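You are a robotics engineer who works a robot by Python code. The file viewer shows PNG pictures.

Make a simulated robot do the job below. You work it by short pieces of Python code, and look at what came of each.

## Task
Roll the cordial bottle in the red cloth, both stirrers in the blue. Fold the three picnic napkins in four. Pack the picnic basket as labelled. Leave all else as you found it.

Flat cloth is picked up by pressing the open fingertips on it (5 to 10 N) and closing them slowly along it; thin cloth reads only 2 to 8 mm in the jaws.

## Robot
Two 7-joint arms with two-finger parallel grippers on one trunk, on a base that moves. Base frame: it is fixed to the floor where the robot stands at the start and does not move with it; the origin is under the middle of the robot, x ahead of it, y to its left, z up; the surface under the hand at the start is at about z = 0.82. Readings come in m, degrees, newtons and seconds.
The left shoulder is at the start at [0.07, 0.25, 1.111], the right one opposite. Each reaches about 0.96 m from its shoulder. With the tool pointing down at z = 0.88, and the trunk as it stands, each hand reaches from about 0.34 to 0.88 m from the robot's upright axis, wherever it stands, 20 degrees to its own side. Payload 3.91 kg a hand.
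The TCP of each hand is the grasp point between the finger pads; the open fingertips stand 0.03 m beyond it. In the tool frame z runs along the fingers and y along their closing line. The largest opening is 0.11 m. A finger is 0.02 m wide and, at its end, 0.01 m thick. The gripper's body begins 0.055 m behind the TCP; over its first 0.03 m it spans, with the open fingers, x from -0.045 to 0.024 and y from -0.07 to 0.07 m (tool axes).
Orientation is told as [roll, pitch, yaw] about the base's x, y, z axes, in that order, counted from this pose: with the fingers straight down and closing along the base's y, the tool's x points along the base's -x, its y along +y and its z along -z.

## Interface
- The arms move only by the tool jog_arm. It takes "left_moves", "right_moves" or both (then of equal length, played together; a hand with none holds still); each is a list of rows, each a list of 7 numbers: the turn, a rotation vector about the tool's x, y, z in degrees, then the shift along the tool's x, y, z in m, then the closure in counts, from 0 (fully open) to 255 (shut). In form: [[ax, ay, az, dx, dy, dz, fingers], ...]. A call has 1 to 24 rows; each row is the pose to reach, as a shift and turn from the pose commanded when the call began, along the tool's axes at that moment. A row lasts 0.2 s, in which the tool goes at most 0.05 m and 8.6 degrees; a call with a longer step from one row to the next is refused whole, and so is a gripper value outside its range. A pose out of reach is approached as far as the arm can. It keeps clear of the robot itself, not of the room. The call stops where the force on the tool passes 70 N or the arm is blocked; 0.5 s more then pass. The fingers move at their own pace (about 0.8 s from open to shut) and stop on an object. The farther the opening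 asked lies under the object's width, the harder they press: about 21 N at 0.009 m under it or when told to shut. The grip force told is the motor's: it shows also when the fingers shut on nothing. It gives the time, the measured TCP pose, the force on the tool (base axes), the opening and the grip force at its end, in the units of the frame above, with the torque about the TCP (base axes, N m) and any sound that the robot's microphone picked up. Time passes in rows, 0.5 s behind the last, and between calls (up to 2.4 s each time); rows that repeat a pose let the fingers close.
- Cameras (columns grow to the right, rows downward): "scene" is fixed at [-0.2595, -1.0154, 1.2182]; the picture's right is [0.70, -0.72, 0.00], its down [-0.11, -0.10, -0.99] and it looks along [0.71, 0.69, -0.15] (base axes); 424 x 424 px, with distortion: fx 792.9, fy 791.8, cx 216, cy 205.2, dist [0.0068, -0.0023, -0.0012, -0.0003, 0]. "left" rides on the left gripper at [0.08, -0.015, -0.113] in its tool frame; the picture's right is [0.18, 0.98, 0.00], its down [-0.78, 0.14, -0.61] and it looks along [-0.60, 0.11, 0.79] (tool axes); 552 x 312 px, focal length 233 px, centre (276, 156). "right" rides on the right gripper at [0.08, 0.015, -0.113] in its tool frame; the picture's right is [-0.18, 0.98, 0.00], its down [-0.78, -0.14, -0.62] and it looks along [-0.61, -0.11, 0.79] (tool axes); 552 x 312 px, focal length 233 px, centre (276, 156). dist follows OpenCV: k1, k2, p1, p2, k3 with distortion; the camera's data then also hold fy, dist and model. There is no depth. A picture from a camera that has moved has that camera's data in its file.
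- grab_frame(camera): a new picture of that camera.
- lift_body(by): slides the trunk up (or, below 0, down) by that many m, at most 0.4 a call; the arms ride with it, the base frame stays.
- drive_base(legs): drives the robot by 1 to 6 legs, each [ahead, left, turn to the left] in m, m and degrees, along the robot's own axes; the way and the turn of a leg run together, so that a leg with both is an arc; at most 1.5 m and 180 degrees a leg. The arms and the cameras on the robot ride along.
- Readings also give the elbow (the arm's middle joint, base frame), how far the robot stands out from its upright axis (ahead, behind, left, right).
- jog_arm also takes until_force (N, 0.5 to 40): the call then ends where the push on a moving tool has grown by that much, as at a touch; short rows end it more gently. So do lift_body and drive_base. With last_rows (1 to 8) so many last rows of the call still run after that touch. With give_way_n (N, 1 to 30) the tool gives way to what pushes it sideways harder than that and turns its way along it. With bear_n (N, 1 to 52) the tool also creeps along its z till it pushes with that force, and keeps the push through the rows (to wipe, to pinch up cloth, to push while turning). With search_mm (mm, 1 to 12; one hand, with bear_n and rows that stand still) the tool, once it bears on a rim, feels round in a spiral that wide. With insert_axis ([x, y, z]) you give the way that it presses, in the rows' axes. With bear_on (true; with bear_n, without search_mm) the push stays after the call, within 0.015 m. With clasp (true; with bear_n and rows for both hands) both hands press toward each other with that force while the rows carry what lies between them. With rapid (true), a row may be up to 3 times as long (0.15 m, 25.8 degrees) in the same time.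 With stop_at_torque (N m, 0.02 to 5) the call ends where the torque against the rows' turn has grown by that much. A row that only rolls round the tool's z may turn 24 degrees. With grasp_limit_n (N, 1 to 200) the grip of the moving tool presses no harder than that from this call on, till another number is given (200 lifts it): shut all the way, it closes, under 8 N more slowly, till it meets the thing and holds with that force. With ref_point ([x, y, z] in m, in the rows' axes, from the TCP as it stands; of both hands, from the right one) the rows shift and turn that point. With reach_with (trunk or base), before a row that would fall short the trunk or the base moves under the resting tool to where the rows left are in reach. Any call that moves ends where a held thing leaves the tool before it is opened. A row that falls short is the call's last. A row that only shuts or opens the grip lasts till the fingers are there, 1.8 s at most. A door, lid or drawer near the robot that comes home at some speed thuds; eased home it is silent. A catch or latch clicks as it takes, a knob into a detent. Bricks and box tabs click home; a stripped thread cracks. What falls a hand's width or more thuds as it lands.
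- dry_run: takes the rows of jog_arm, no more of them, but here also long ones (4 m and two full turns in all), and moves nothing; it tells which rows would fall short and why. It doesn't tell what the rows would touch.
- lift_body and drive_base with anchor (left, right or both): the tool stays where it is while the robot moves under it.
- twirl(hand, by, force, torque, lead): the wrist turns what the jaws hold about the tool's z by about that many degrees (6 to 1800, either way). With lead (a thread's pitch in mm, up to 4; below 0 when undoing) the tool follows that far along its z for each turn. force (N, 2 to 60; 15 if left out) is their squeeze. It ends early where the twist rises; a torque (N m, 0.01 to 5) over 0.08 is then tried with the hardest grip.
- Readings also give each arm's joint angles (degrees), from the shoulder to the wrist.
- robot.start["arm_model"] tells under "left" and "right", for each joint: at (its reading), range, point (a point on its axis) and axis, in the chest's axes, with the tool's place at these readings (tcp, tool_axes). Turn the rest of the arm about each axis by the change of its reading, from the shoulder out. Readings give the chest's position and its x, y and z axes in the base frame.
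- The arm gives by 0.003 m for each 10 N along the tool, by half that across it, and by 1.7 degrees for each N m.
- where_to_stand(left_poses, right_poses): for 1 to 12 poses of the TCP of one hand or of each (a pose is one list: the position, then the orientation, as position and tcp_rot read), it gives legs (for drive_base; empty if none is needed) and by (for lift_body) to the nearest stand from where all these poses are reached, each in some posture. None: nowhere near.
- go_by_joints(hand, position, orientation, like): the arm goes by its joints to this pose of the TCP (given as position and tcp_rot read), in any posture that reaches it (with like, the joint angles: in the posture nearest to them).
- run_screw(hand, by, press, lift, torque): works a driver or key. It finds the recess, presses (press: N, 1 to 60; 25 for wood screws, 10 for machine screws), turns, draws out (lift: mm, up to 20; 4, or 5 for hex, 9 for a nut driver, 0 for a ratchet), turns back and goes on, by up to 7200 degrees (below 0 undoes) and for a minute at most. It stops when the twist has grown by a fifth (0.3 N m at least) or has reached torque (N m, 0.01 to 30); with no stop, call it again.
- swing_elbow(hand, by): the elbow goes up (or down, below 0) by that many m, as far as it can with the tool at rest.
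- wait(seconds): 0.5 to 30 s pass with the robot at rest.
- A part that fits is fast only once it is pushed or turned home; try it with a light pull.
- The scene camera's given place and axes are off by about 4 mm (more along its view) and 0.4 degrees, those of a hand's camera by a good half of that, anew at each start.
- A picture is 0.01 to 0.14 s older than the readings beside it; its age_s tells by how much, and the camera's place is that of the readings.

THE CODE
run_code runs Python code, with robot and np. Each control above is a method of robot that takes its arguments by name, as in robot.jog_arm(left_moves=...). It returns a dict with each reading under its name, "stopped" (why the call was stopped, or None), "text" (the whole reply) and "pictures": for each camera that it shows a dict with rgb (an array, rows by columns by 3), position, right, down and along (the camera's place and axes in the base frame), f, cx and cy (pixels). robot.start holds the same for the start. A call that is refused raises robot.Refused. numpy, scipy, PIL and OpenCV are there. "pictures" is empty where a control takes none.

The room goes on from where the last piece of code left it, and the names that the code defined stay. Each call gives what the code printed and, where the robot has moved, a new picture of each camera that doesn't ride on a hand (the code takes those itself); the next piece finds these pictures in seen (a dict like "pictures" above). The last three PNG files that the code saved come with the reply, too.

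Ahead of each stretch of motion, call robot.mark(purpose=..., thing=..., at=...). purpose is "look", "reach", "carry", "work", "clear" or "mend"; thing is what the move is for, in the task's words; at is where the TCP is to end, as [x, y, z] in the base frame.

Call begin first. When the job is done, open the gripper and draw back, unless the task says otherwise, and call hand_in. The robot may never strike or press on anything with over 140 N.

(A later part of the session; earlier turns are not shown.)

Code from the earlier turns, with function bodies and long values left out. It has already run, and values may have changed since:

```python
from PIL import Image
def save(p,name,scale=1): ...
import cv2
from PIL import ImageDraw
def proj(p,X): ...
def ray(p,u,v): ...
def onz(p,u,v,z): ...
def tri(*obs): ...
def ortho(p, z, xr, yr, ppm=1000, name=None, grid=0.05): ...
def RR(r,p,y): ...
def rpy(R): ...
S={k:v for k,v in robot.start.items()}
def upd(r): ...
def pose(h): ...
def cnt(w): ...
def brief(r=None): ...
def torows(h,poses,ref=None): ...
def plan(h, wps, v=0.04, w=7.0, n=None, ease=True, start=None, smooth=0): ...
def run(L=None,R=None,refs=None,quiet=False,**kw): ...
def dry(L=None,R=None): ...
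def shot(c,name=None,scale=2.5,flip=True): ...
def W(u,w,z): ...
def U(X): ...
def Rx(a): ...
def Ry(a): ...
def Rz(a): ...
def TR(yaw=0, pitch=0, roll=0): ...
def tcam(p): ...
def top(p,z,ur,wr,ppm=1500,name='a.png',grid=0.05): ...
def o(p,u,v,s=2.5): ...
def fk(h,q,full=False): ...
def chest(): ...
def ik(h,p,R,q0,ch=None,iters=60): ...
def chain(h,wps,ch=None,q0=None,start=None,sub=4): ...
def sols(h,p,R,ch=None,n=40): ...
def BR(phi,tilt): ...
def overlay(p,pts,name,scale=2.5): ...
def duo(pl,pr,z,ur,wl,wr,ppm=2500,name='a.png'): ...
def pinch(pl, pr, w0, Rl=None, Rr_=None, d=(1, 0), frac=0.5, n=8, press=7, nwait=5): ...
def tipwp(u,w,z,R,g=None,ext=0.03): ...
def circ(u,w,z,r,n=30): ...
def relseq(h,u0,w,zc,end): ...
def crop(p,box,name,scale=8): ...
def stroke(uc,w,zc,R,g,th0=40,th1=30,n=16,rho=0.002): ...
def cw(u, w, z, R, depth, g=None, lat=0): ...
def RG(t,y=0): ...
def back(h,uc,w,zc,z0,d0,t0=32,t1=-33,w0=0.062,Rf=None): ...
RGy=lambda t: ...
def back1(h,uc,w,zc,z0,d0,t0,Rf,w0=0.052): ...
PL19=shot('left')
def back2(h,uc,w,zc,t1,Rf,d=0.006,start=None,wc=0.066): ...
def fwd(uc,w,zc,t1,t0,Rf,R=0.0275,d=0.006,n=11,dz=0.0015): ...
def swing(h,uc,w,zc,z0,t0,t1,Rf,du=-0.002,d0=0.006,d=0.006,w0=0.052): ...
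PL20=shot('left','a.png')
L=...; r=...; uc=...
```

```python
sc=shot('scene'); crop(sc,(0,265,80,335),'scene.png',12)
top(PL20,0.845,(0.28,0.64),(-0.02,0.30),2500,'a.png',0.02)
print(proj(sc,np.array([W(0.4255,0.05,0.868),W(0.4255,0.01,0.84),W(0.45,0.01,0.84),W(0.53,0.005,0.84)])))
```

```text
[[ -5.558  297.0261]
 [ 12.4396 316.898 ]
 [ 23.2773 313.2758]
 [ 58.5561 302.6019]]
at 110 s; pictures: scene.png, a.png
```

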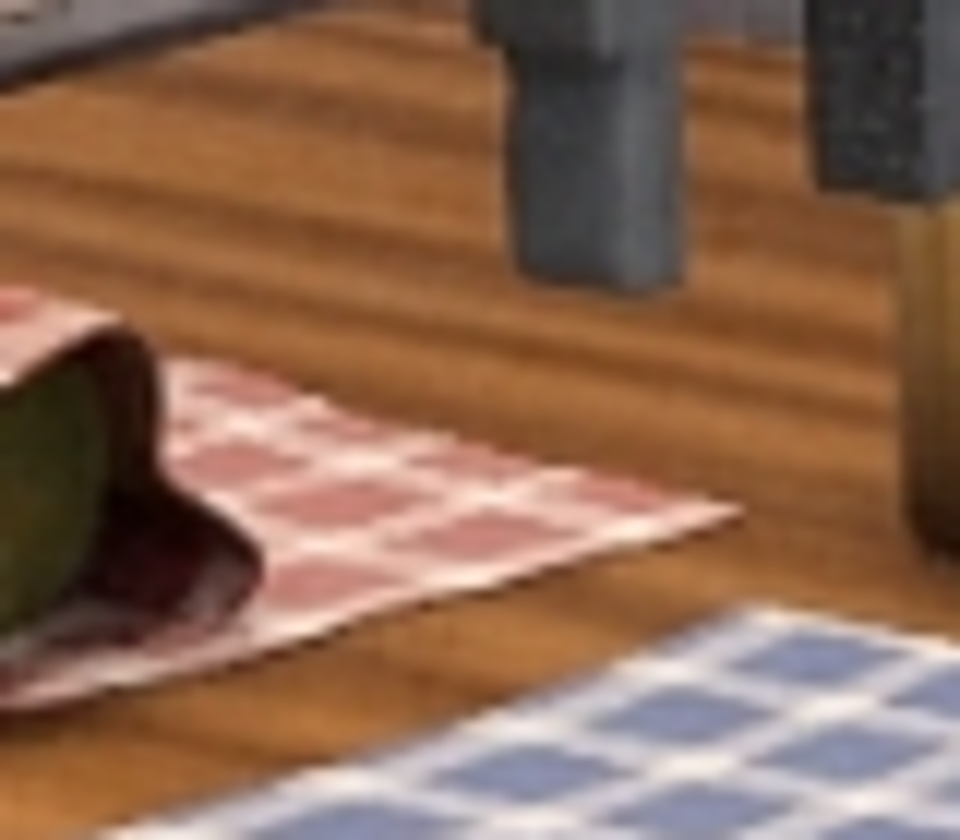

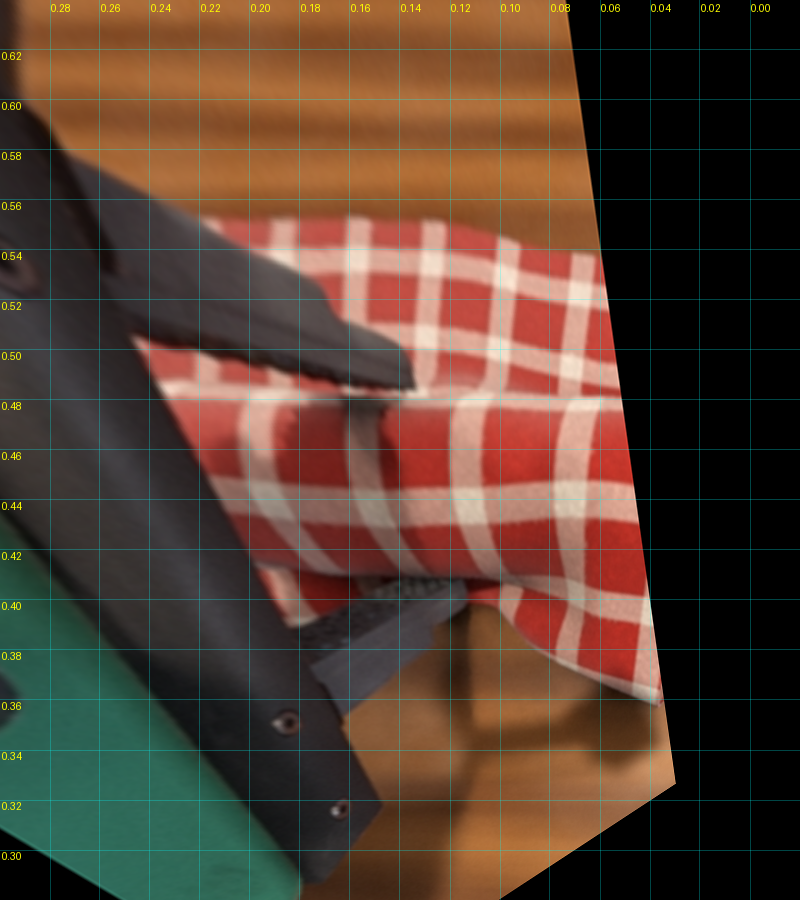

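```python
L,uc=fwd(uc,0.118,0.8735,-34,41,RGy,R=0.028,dz=0.0); r=run(L); print(uc)
PL21=shot('left')
sc=shot('scene'); crop(sc,(0,265,80,335),'scene.png',12)
```

```text
t 112.2 stopped: None
  left [0.4427, 0.2196, 0.8906] [41.5, 0.1, 99.7] F [3.5, 0.2, 12.6] T [-0.03, -0.04, 0.02] open 0.0518 ff 21.5 j [97.0, 14.7, -117.3, 62.4, -45.6, 103.6, -51.6] elb [0.2481, 0.3999, 1.1501]
  right [0.3867, -0.0769, 0.9696] [0.0, 0.2, 102.7] F [0.3, -0.1, -0.1] T [0.03, 0.05, 0.0] open 0.0409 ff 0.1 j [107.7, 43.1, -102.7, 119.0, 100.8, -83.6, -15.9] elb [0.3422, -0.4428, 1.2]
0.46214933011426396
at 112 s; pictures: scene, left.png, scene.png
```

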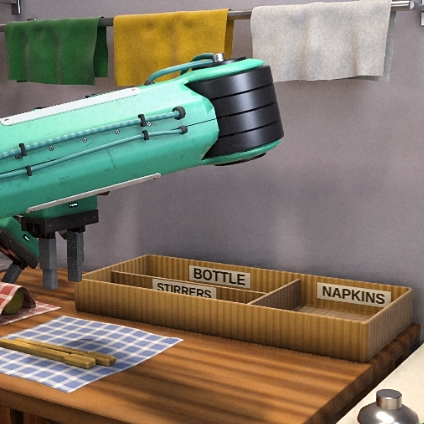

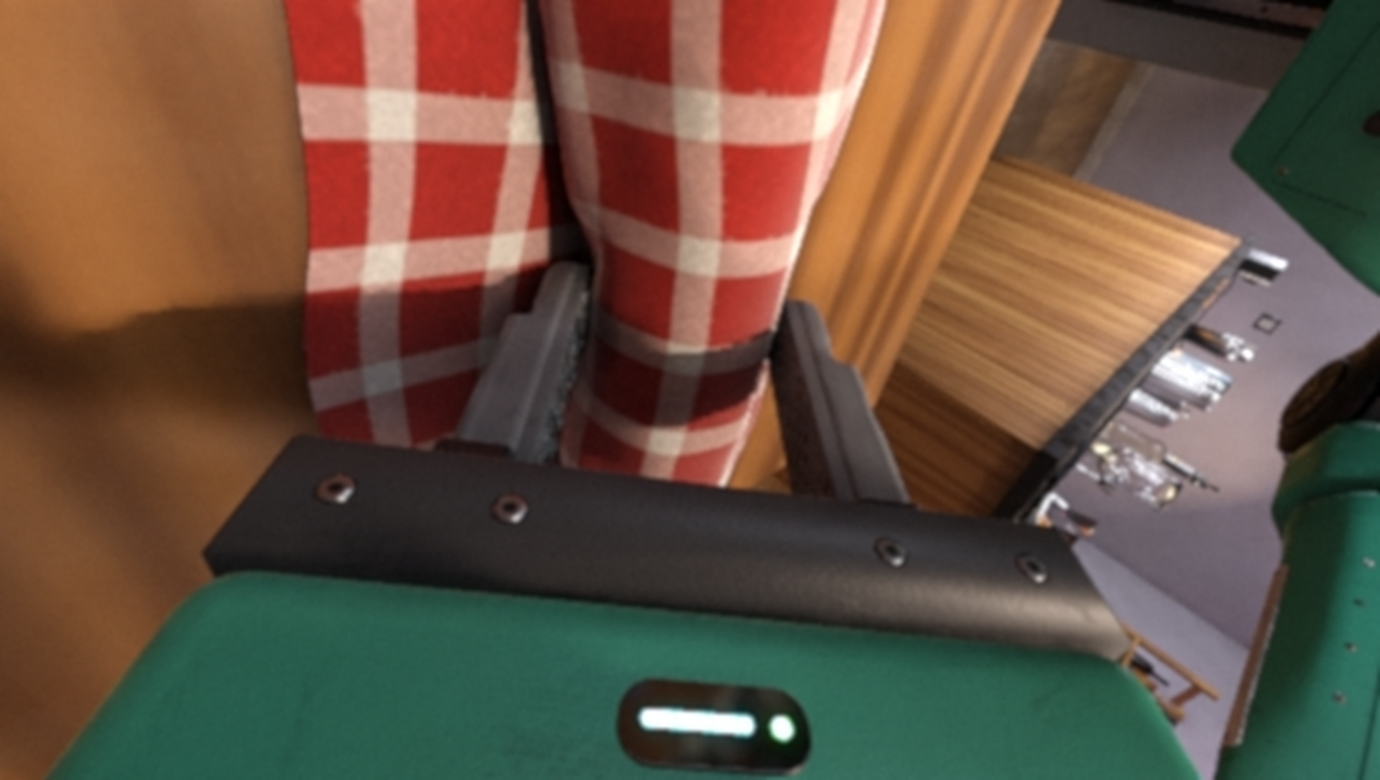

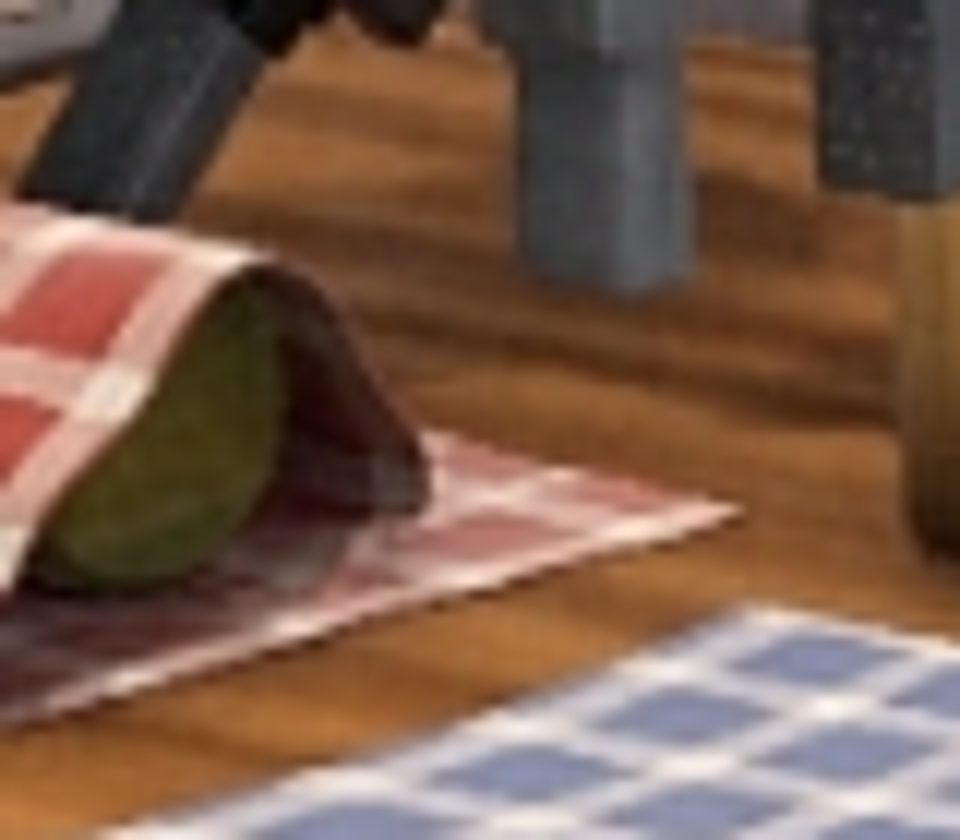

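```python
def cmdref(h):
    p,R=pose(h); F=np.array(S[h+'_contact_force'])
    if np.linalg.norm(F)<2.5: return p,R
    Ft=R.T@F; return p-R@(Ft*np.array([0.00015,0.00015,0.0003])),R
_run=run
def run(L=None,R=None,refs=None,**kw):
    refs=refs or {h:cmdref(h) for h in('left','right')}
    return _run(L,R,refs=refs,**kw)
a=cw(uc,0.118,0.8735,RGy(41),0.006,255)
L=[a]+back1('left',uc,0.118,0.871,0.8735,0.006,41,RGy)
r=run(L)
PL19=shot('left'); overlay(PL19,circ(uc-0.003,0.07,0.870,0.027)+circ(uc,0.12,0.870,0.027),'left.png')
sc=shot('scene'); crop(sc,(0,265,80,335),'scene.png',12)
```

```text
Traceback (most recent call last):
  File "code51", line 12, in <module>
    r=run(L)
  File "code51", line 9, in run
    return _run(L,R,refs=refs,**kw)
  File "code3", line 57, in run
    r=upd(robot.jog_arm(**a,**kw)); LOG.append(r['text'])
          ~~~~~~~~~~~~~^^^^^^^^^^
Refused: row 5 steps farther than a row can; nothing moved
at 112 s; pictures: scene
```

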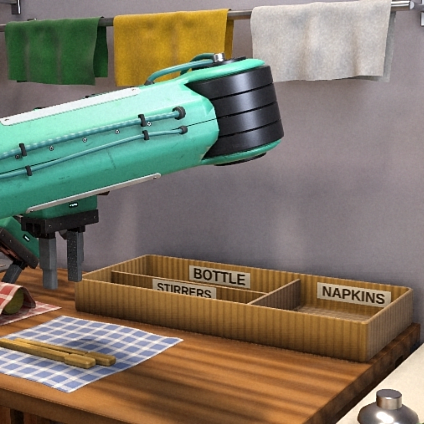

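```python
def back1(h,uc,w,zc,z0,d0,t0,Rf,w0=0.052):
    a=cw(uc,w,z0,Rf(t0),d0,cnt(w0+0.012),0.006)
    b=cw(uc,w,z0,Rf(t0),d0-0.003,cnt(w0+0.026),0.012)
    return [a,b]+plan(h,[cw(uc,w,zc,Rf(t0-10),-0.004,cnt(0.098),0.014),cw(uc,w,zc,Rf(0),-0.006,cnt(0.108),0.004)],start=b,n=7)
L=[a]+back1('left',uc,0.118,0.871,0.8735,0.006,41,RGy)
r=run(L)
PL19=shot('left'); overlay(PL19,circ(uc-0.003,0.07,0.870,0.027)+circ(uc,0.12,0.870,0.027),'left.png')
sc=shot('scene'); crop(sc,(0,265,80,335),'scene.png',12)
```

```text
t 114.6 stopped: None
  left [0.4207, 0.2168, 0.9059] [-0.2, 0.1, 99.5] F [0.0, 0.2, 0.3] T [-0.02, 0.01, 0.0] open 0.1072 ff 0.1 j [111.9, 27.0, -121.5, 99.5, -73.1, 66.7, -29.8] elb [0.1829, 0.47, 1.2371]
  right [0.3871, -0.0769, 0.9697] [0.1, 0.2, 102.7] F [0.2, -0.2, -0.2] T [0.03, 0.03, 0.0] open 0.0409 ff 0.1 j [107.7, 43.1, -102.6, 119.0, 100.9, -83.6, -15.9] elb [0.3422, -0.4428, 1.2]
at 115 s; pictures: scene, left.png, scene.png
```

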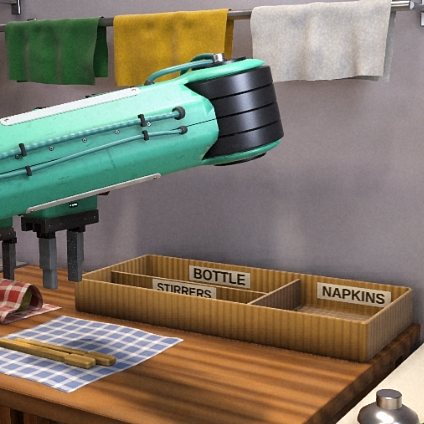

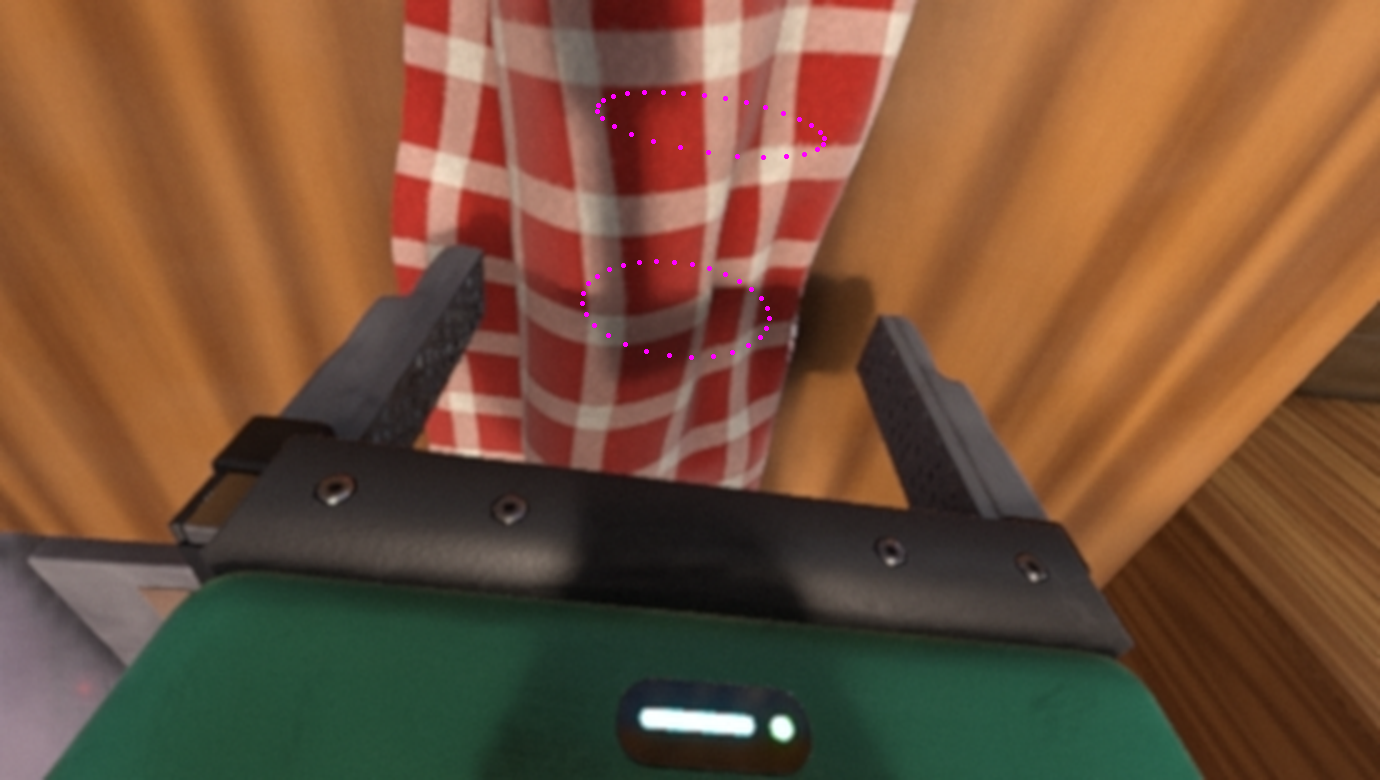

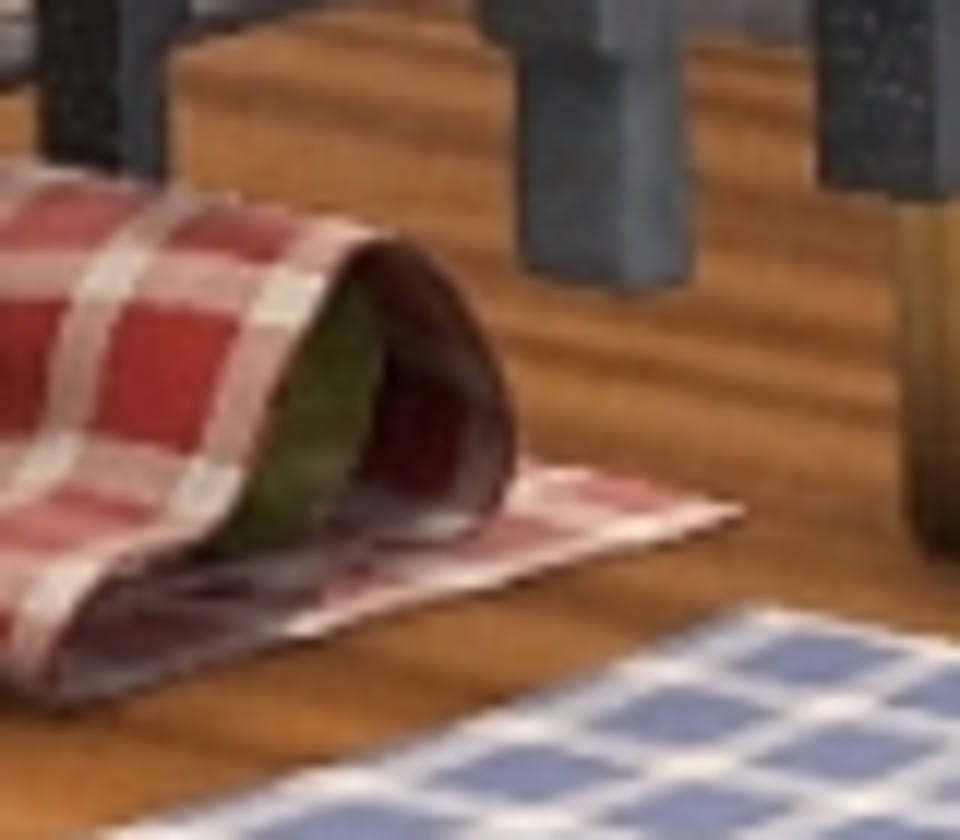

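```python
uc=0.479; YW=-2
a=cw(uc,0.118,0.870,RGy(-22),0.009,cnt(0.064))
L=plan('left',[cw(uc,0.118,0.871,RGy(-10),0.002,cnt(0.078)),a],n=5)+[(a[0],a[1],255)]
r=run(L)
PL20=shot('left','a.png')
if 0.049<r['left_opening']<0.062 and abs(r['left_contact_force'][2])<8:
    wp=[cw(uc+a_,0.118,z,RGy(t),0.009) for a_,z,t in[(-0.003,0.874,-18),(-0.006,0.874,0),(-0.008,0.874,20),(-0.008,0.8735,38)]]
    r=run(plan('left',wp,n=11)); uc-=0.008
PL21=shot('left')
sc=shot('scene'); crop(sc,(0,265,80,335),'scene.png',12)
```

```text
t 116.7 stopped: None
  left [0.4331, 0.2186, 0.8886] [-22.0, 0.0, 100.8] F [-0.1, -0.8, -0.1] T [0.07, 0.01, 0.01] open 0.0515 ff 21.2 j [113.7, 27.7, -126.4, 110.1, -102.4, 55.4, -6.2] elb [0.176, 0.4741, 1.245]
  right [0.3871, -0.0766, 0.9697] [0.0, 0.2, 102.7] F [0.2, -0.3, -0.1] T [0.05, 0.03, 0.0] open 0.0409 ff 0.0 j [107.7, 43.1, -102.6, 119.0, 100.9, -83.7, -15.9] elb [0.3422, -0.4428, 1.2]
t 119.1 stopped: None
  left [0.447, 0.2209, 0.8902] [37.8, -0.2, 100.6] F [0.0, 0.0, -3.3] T [0.05, -0.15, 0.0] open 0.0515 ff 21.2 j [97.6, 15.8, -116.5, 64.5, -47.8, 100.6, -49.9] elb [0.244, 0.4069, 1.1552]
  right [0.3873, -0.0769, 0.9695] [0.1, 0.2, 102.7] F [0.3, -0.2, -0.2] T [0.03, 0.05, 0.0] open 0.0409 ff 0.1 j [107.7, 43.1, -102.7, 119.1, 100.8, -83.6, -15.8] elb [0.3422, -0.4428, 1.2]
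at 119 s; pictures: scene, a.png, left.png, scene.png
```

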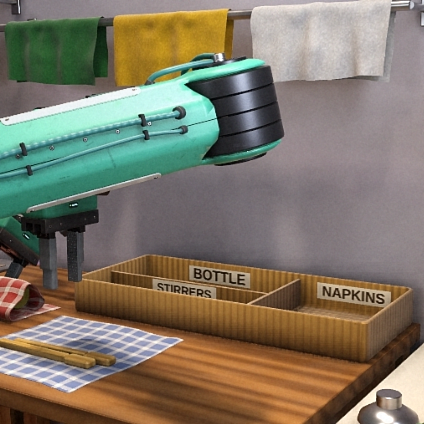

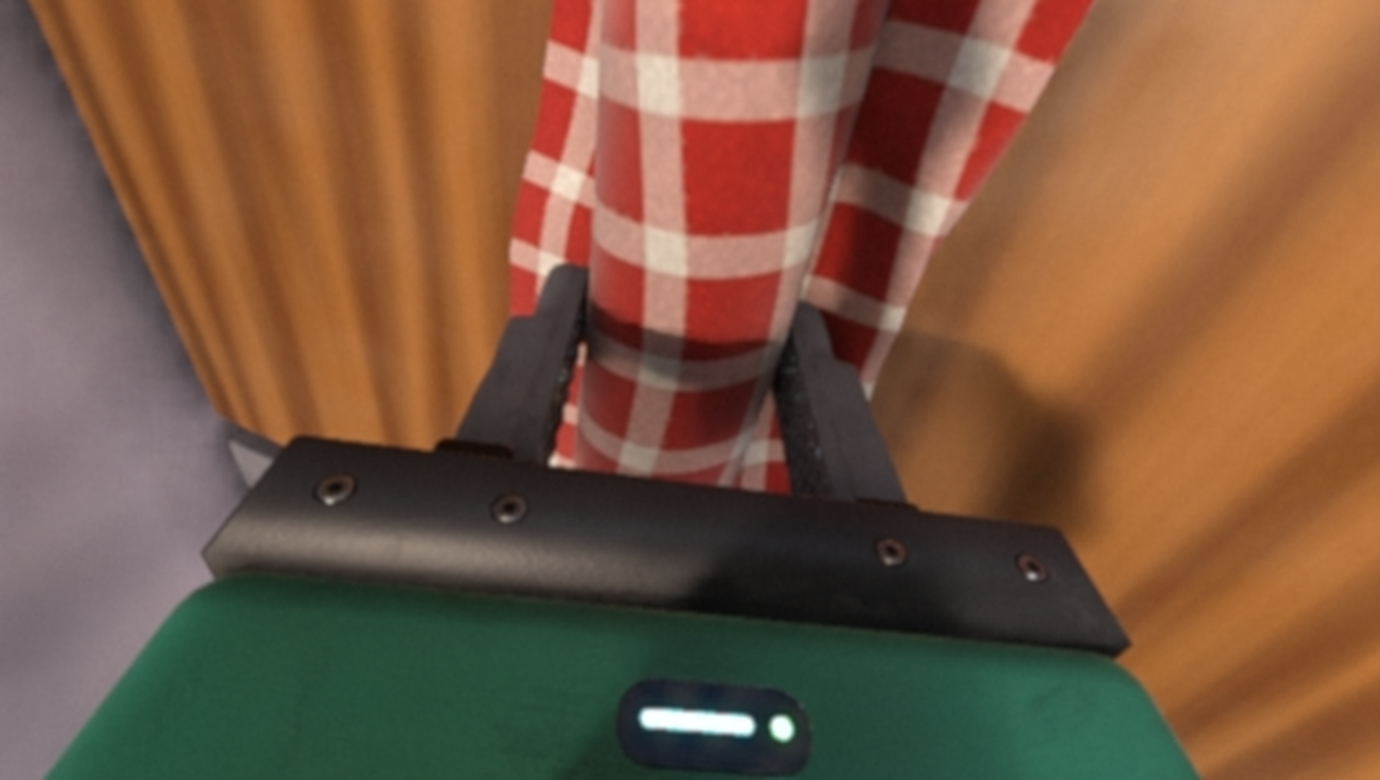

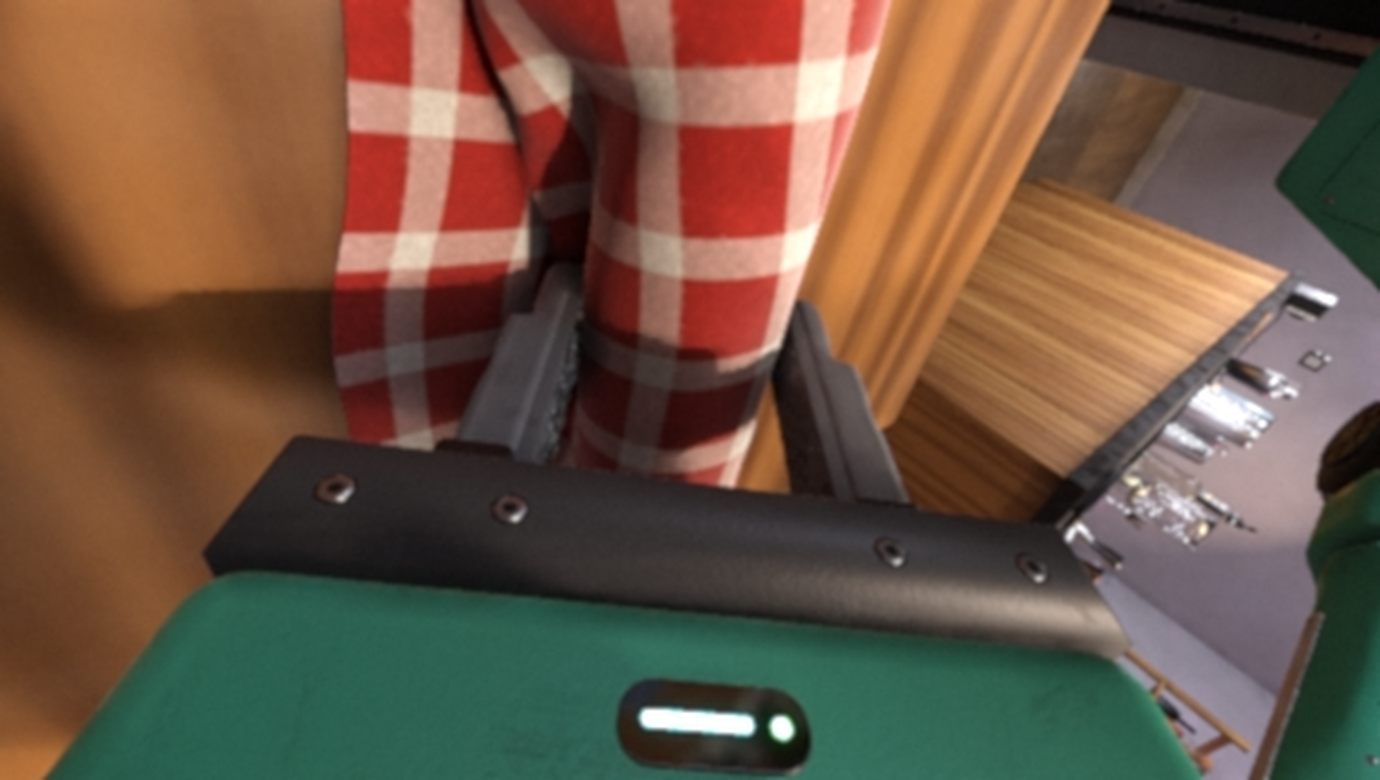

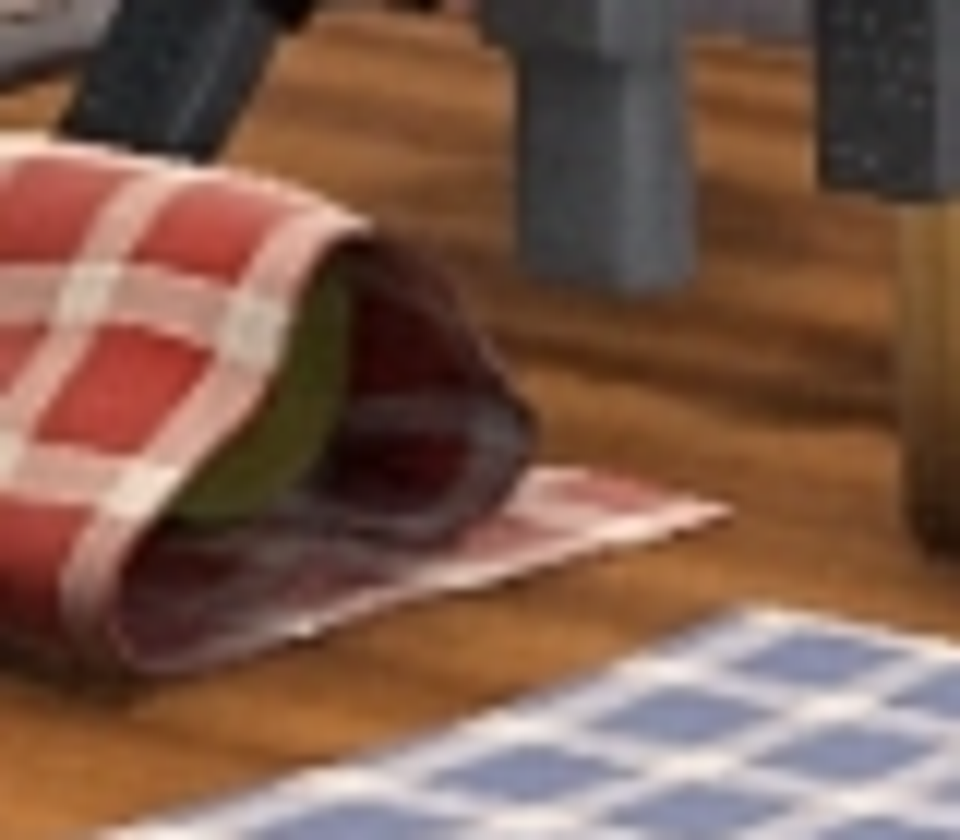

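```python
def nswing(h,uc,w,zc,z0,t0,t1,Rf,d0,d,wo,n=10,du=0.0):
    a=cw(uc,w,z0,Rf(t0),d0,255)
    b=cw(uc,w,z0,Rf(t0),d0,cnt(wo),0.004)
    Q=[a,b,b]+plan(h,[cw(uc+du,w,zc,Rf(t0-15),d,cnt(wo),0.001),cw(uc+du,w,zc,Rf(t1+10),d,cnt(wo)),cw(uc+du,w,zc+0.0005,Rf(t1),d,cnt(wo),-0.001)],start=b,n=n,ease=False)
    return Q
uc+=0.004
L=nswing('left',uc,0.118,0.871,0.8725,38,-33,RGy,0.009,0.006,0.064,du=-0.002); uc-=0.002
r=run(L)
PL20=shot('left','a.png')
sc=shot('scene'); crop(sc,(0,265,80,335),'scene.png',12)
```

```text
t 122.3 stopped: None
  left [0.423, 0.2171, 0.8924] [-32.8, 0.2, 100.9] F [-1.2, -0.5, 2.8] T [0.03, 0.11, 0.01] open 0.0644 ff 0.1 j [113.0, 29.3, -126.7, 117.2, -120.7, 57.8, 8.1] elb [0.1712, 0.4831, 1.24]
  right [0.387, -0.0767, 0.9697] [0.0, 0.2, 102.7] F [0.2, -0.2, 0.0] T [0.03, 0.03, 0.0] open 0.0409 ff 0.1 j [107.6, 43.1, -102.7, 118.9, 100.8, -83.6, -15.9] elb [0.3422, -0.4428, 1.2]
at 122 s; pictures: scene, a.png, scene.png
```

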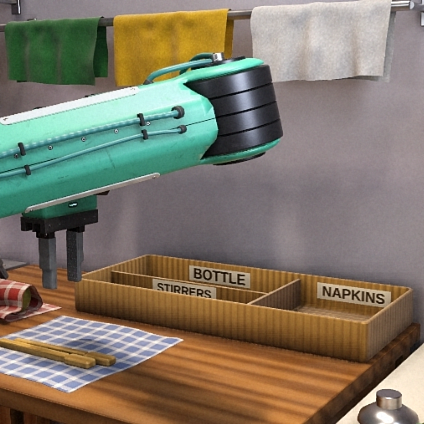

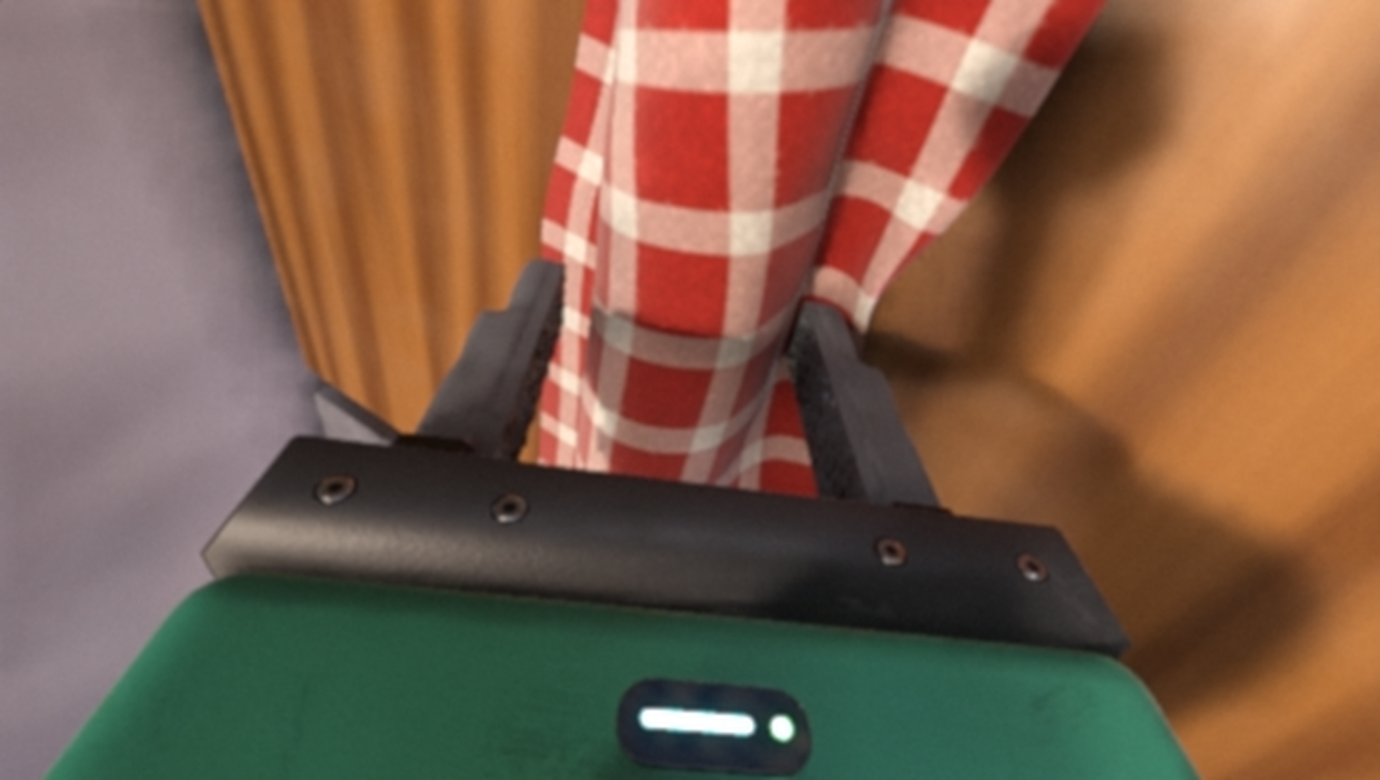

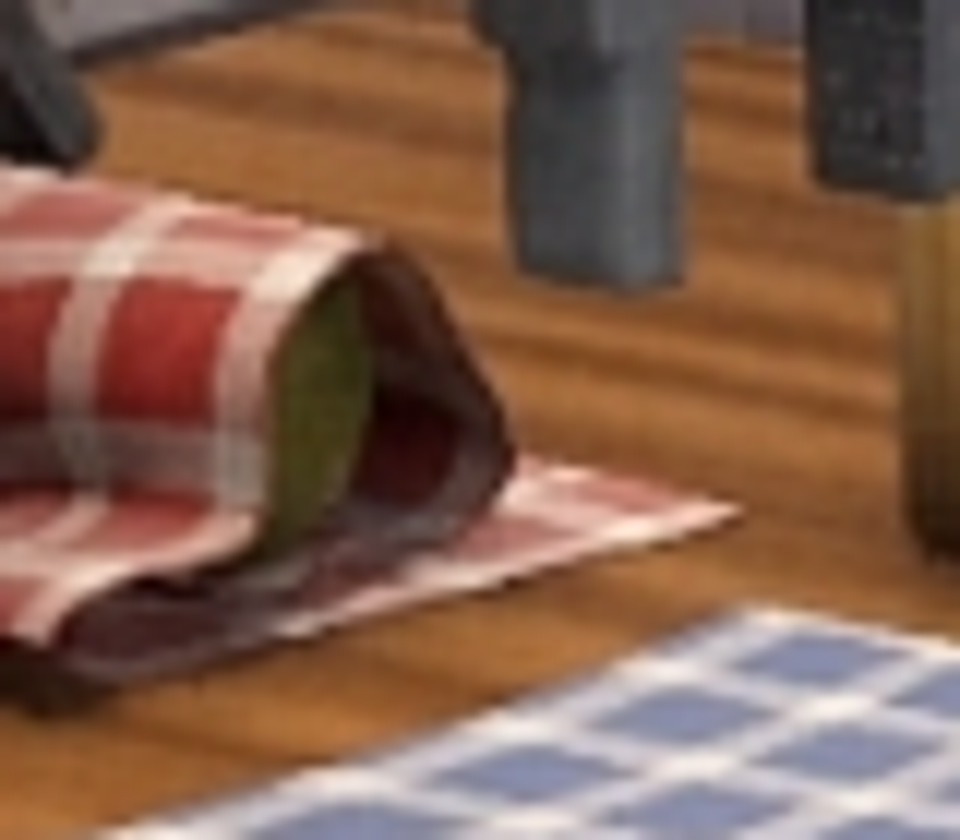

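```python
a=cw(uc,0.118,0.872,RGy(-33),0.006,255)
r=run([a])
L,u2=fwd(uc,0.118,0.872,-33,40,RGy,R=0.028,dz=0.0005); dry(L)
if 0.049<r['left_opening']<0.064 and abs(r['left_contact_force'][2])<12:
    r=run(L); uc=u2; print(uc)
PL21=shot('left')
sc=shot('scene'); crop(sc,(0,265,80,335),'scene.png',12)
```

```text
t 123.3 stopped: None
  left [0.4222, 0.2167, 0.8921] [-32.8, -0.1, 100.6] F [0.1, -0.6, -0.1] T [0.05, -0.01, 0.02] open 0.0515 ff 20.9 j [113.0, 29.3, -126.7, 117.4, -120.8, 58.0, 7.9] elb [0.172, 0.4828, 1.2401]
  right [0.3872, -0.0767, 0.9696] [0.1, 0.2, 102.7] F [0.2, -0.2, 0.1] T [0.04, 0.03, 0.0] open 0.0409 ff 0.0 j [107.6, 43.1, -102.7, 119.0, 100.8, -83.6, -15.9] elb [0.3422, -0.4428, 1.2]
every row is in reach
t 126.0 stopped: None
  left [0.486, 0.229, 0.8907] [39.6, -0.2, 100.7] F [-0.3, -0.2, -3.7] T [0.08, -0.18, -0.01] open 0.0515 ff 21.3 j [94.4, 10.1, -115.5, 49.4, -48.7, 107.7, -56.2] elb [0.262, 0.371, 1.134]
  right [0.3872, -0.077, 0.9696] [0.0, 0.2, 102.7] F [0.3, -0.2, 0.0] T [0.04, 0.05, -0.01] open 0.0409 ff 0.1 j [107.7, 43.1, -102.7, 119.2, 100.8, -83.6, -15.8] elb [0.3418, -0.4439, 1.201]
0.5086745299107641
at 126 s; pictures: scene, left.png, scene.png
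```

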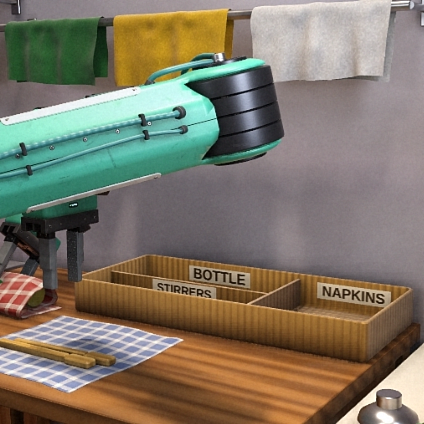

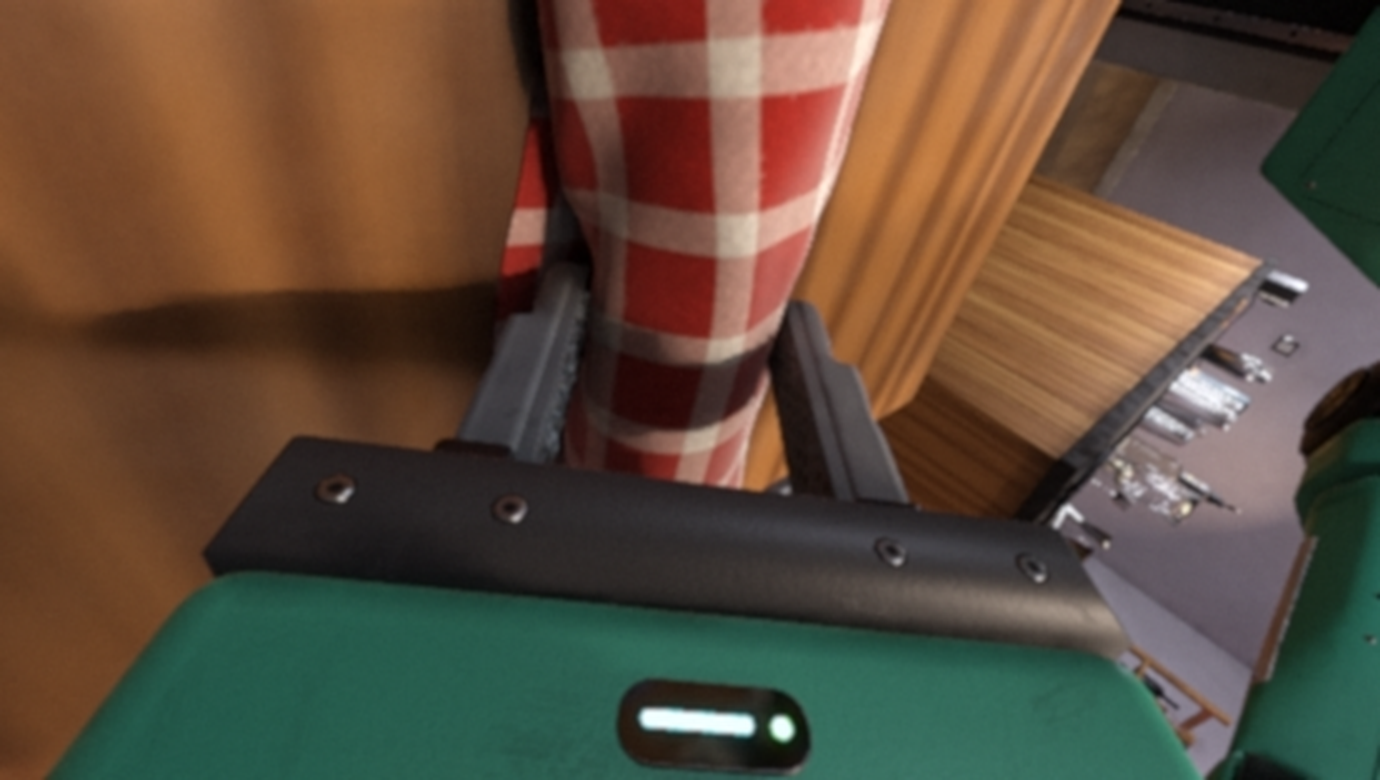

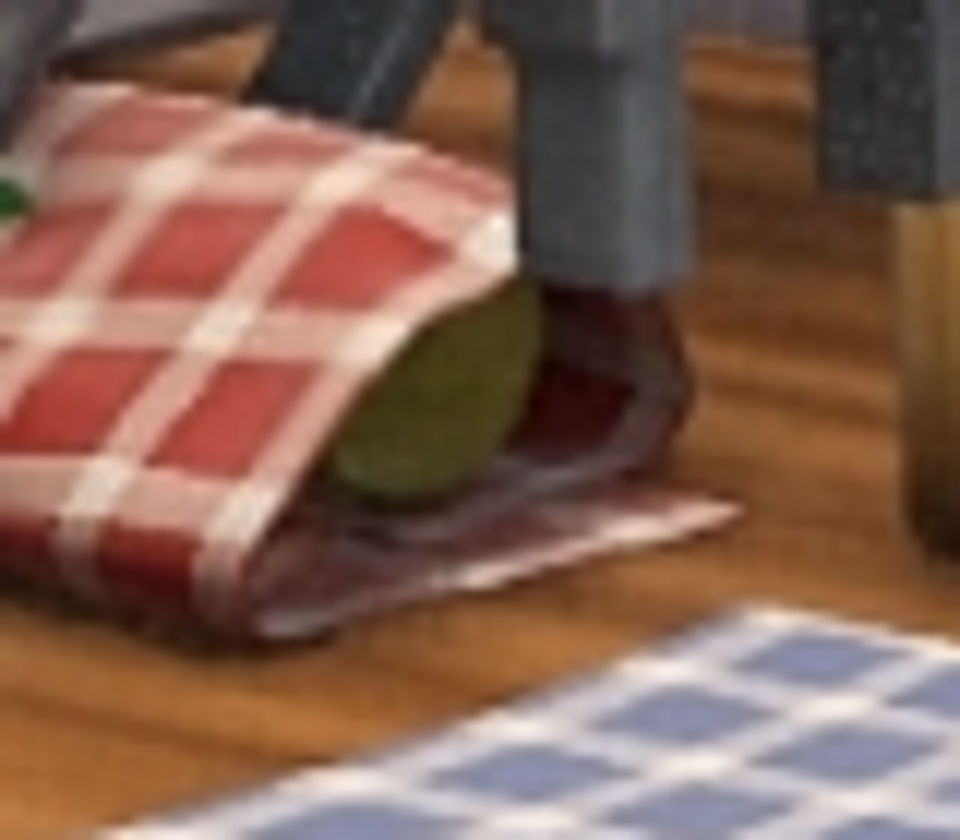

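```python
def avg(c,n=8):
    ps=[robot.grab_frame(camera=c)['pictures'][c] for i in range(n)]
    p=dict(ps[0]); p['rgb']=np.mean([np.asarray(q['rgb'],float) for q in ps],0); return p
def zoom(p,box,name,scale=14,gamma=0.6,pts=None):
    a=np.asarray(p['rgb'],float)[box[1]:box[3],box[0]:box[2]]/255
    a=cv2.resize(a,None,fx=scale,fy=scale,interpolation=cv2.INTER_LANCZOS4)
    im=Image.fromarray((np.clip(a,0,1)**gamma*255).astype(np.uint8))
    if pts is not None:
        D=ImageDraw.Draw(im)
        for u,v in (proj(p,np.array(pts))+.5-np.array(box[:2]))*scale:
            if np.isfinite(u): D.ellipse([u-2,v-2,u+2,v+2],fill=(0,255,255))
    im.save(name)
sc=avg('scene'); zoom(sc,(0,270,70,325),'scene.png',16)
```

```text
at 126 s; pictures: scene.png
```

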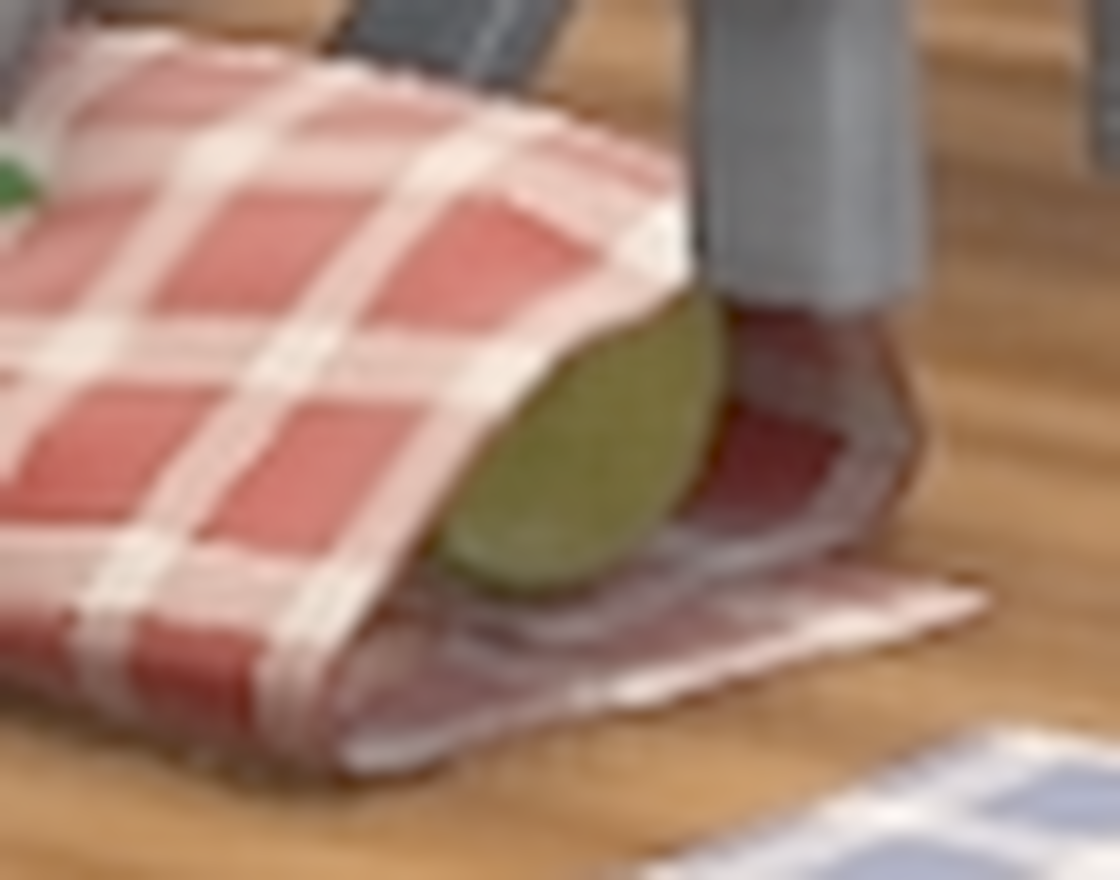

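```python
L=nswing('left',uc,0.118,0.8705,0.871,40,-33,RGy,0.006,0.006,0.066,du=-0.001); uc-=0.001
L+=[cw(uc,0.118,0.8712,RGy(-33),0.006,255)]
r=run(L)
PL20=shot('left','a.png')
sc=avg('scene',4); zoom(sc,(0,270,80,325),'b.png',14)
L,u2=fwd(uc,0.118,0.8712,-33,36,RGy,R=0.028,dz=0.0005); dry(L)
```

```text
t 130.0 stopped: None
  left [0.4553, 0.2247, 0.8924] [-32.9, 0.4, 100.5] F [-1.4, -0.8, 3.6] T [0.05, 0.01, 0.01] open 0.0515 ff 20.7 j [112.3, 28.5, -126.6, 111.6, -118.5, 55.0, 3.2] elb [0.1759, 0.479, 1.2359]
  right [0.3869, -0.0769, 0.9697] [0.0, 0.2, 102.7] F [0.2, -0.3, 0.1] T [0.05, 0.03, -0.01] open 0.0409 ff 0.1 j [107.7, 43.1, -102.6, 118.9, 100.9, -83.7, -16.0] elb [0.3421, -0.4431, 1.199]
every row is in reach
at 130 s; pictures: scene, a.png, b.png
```

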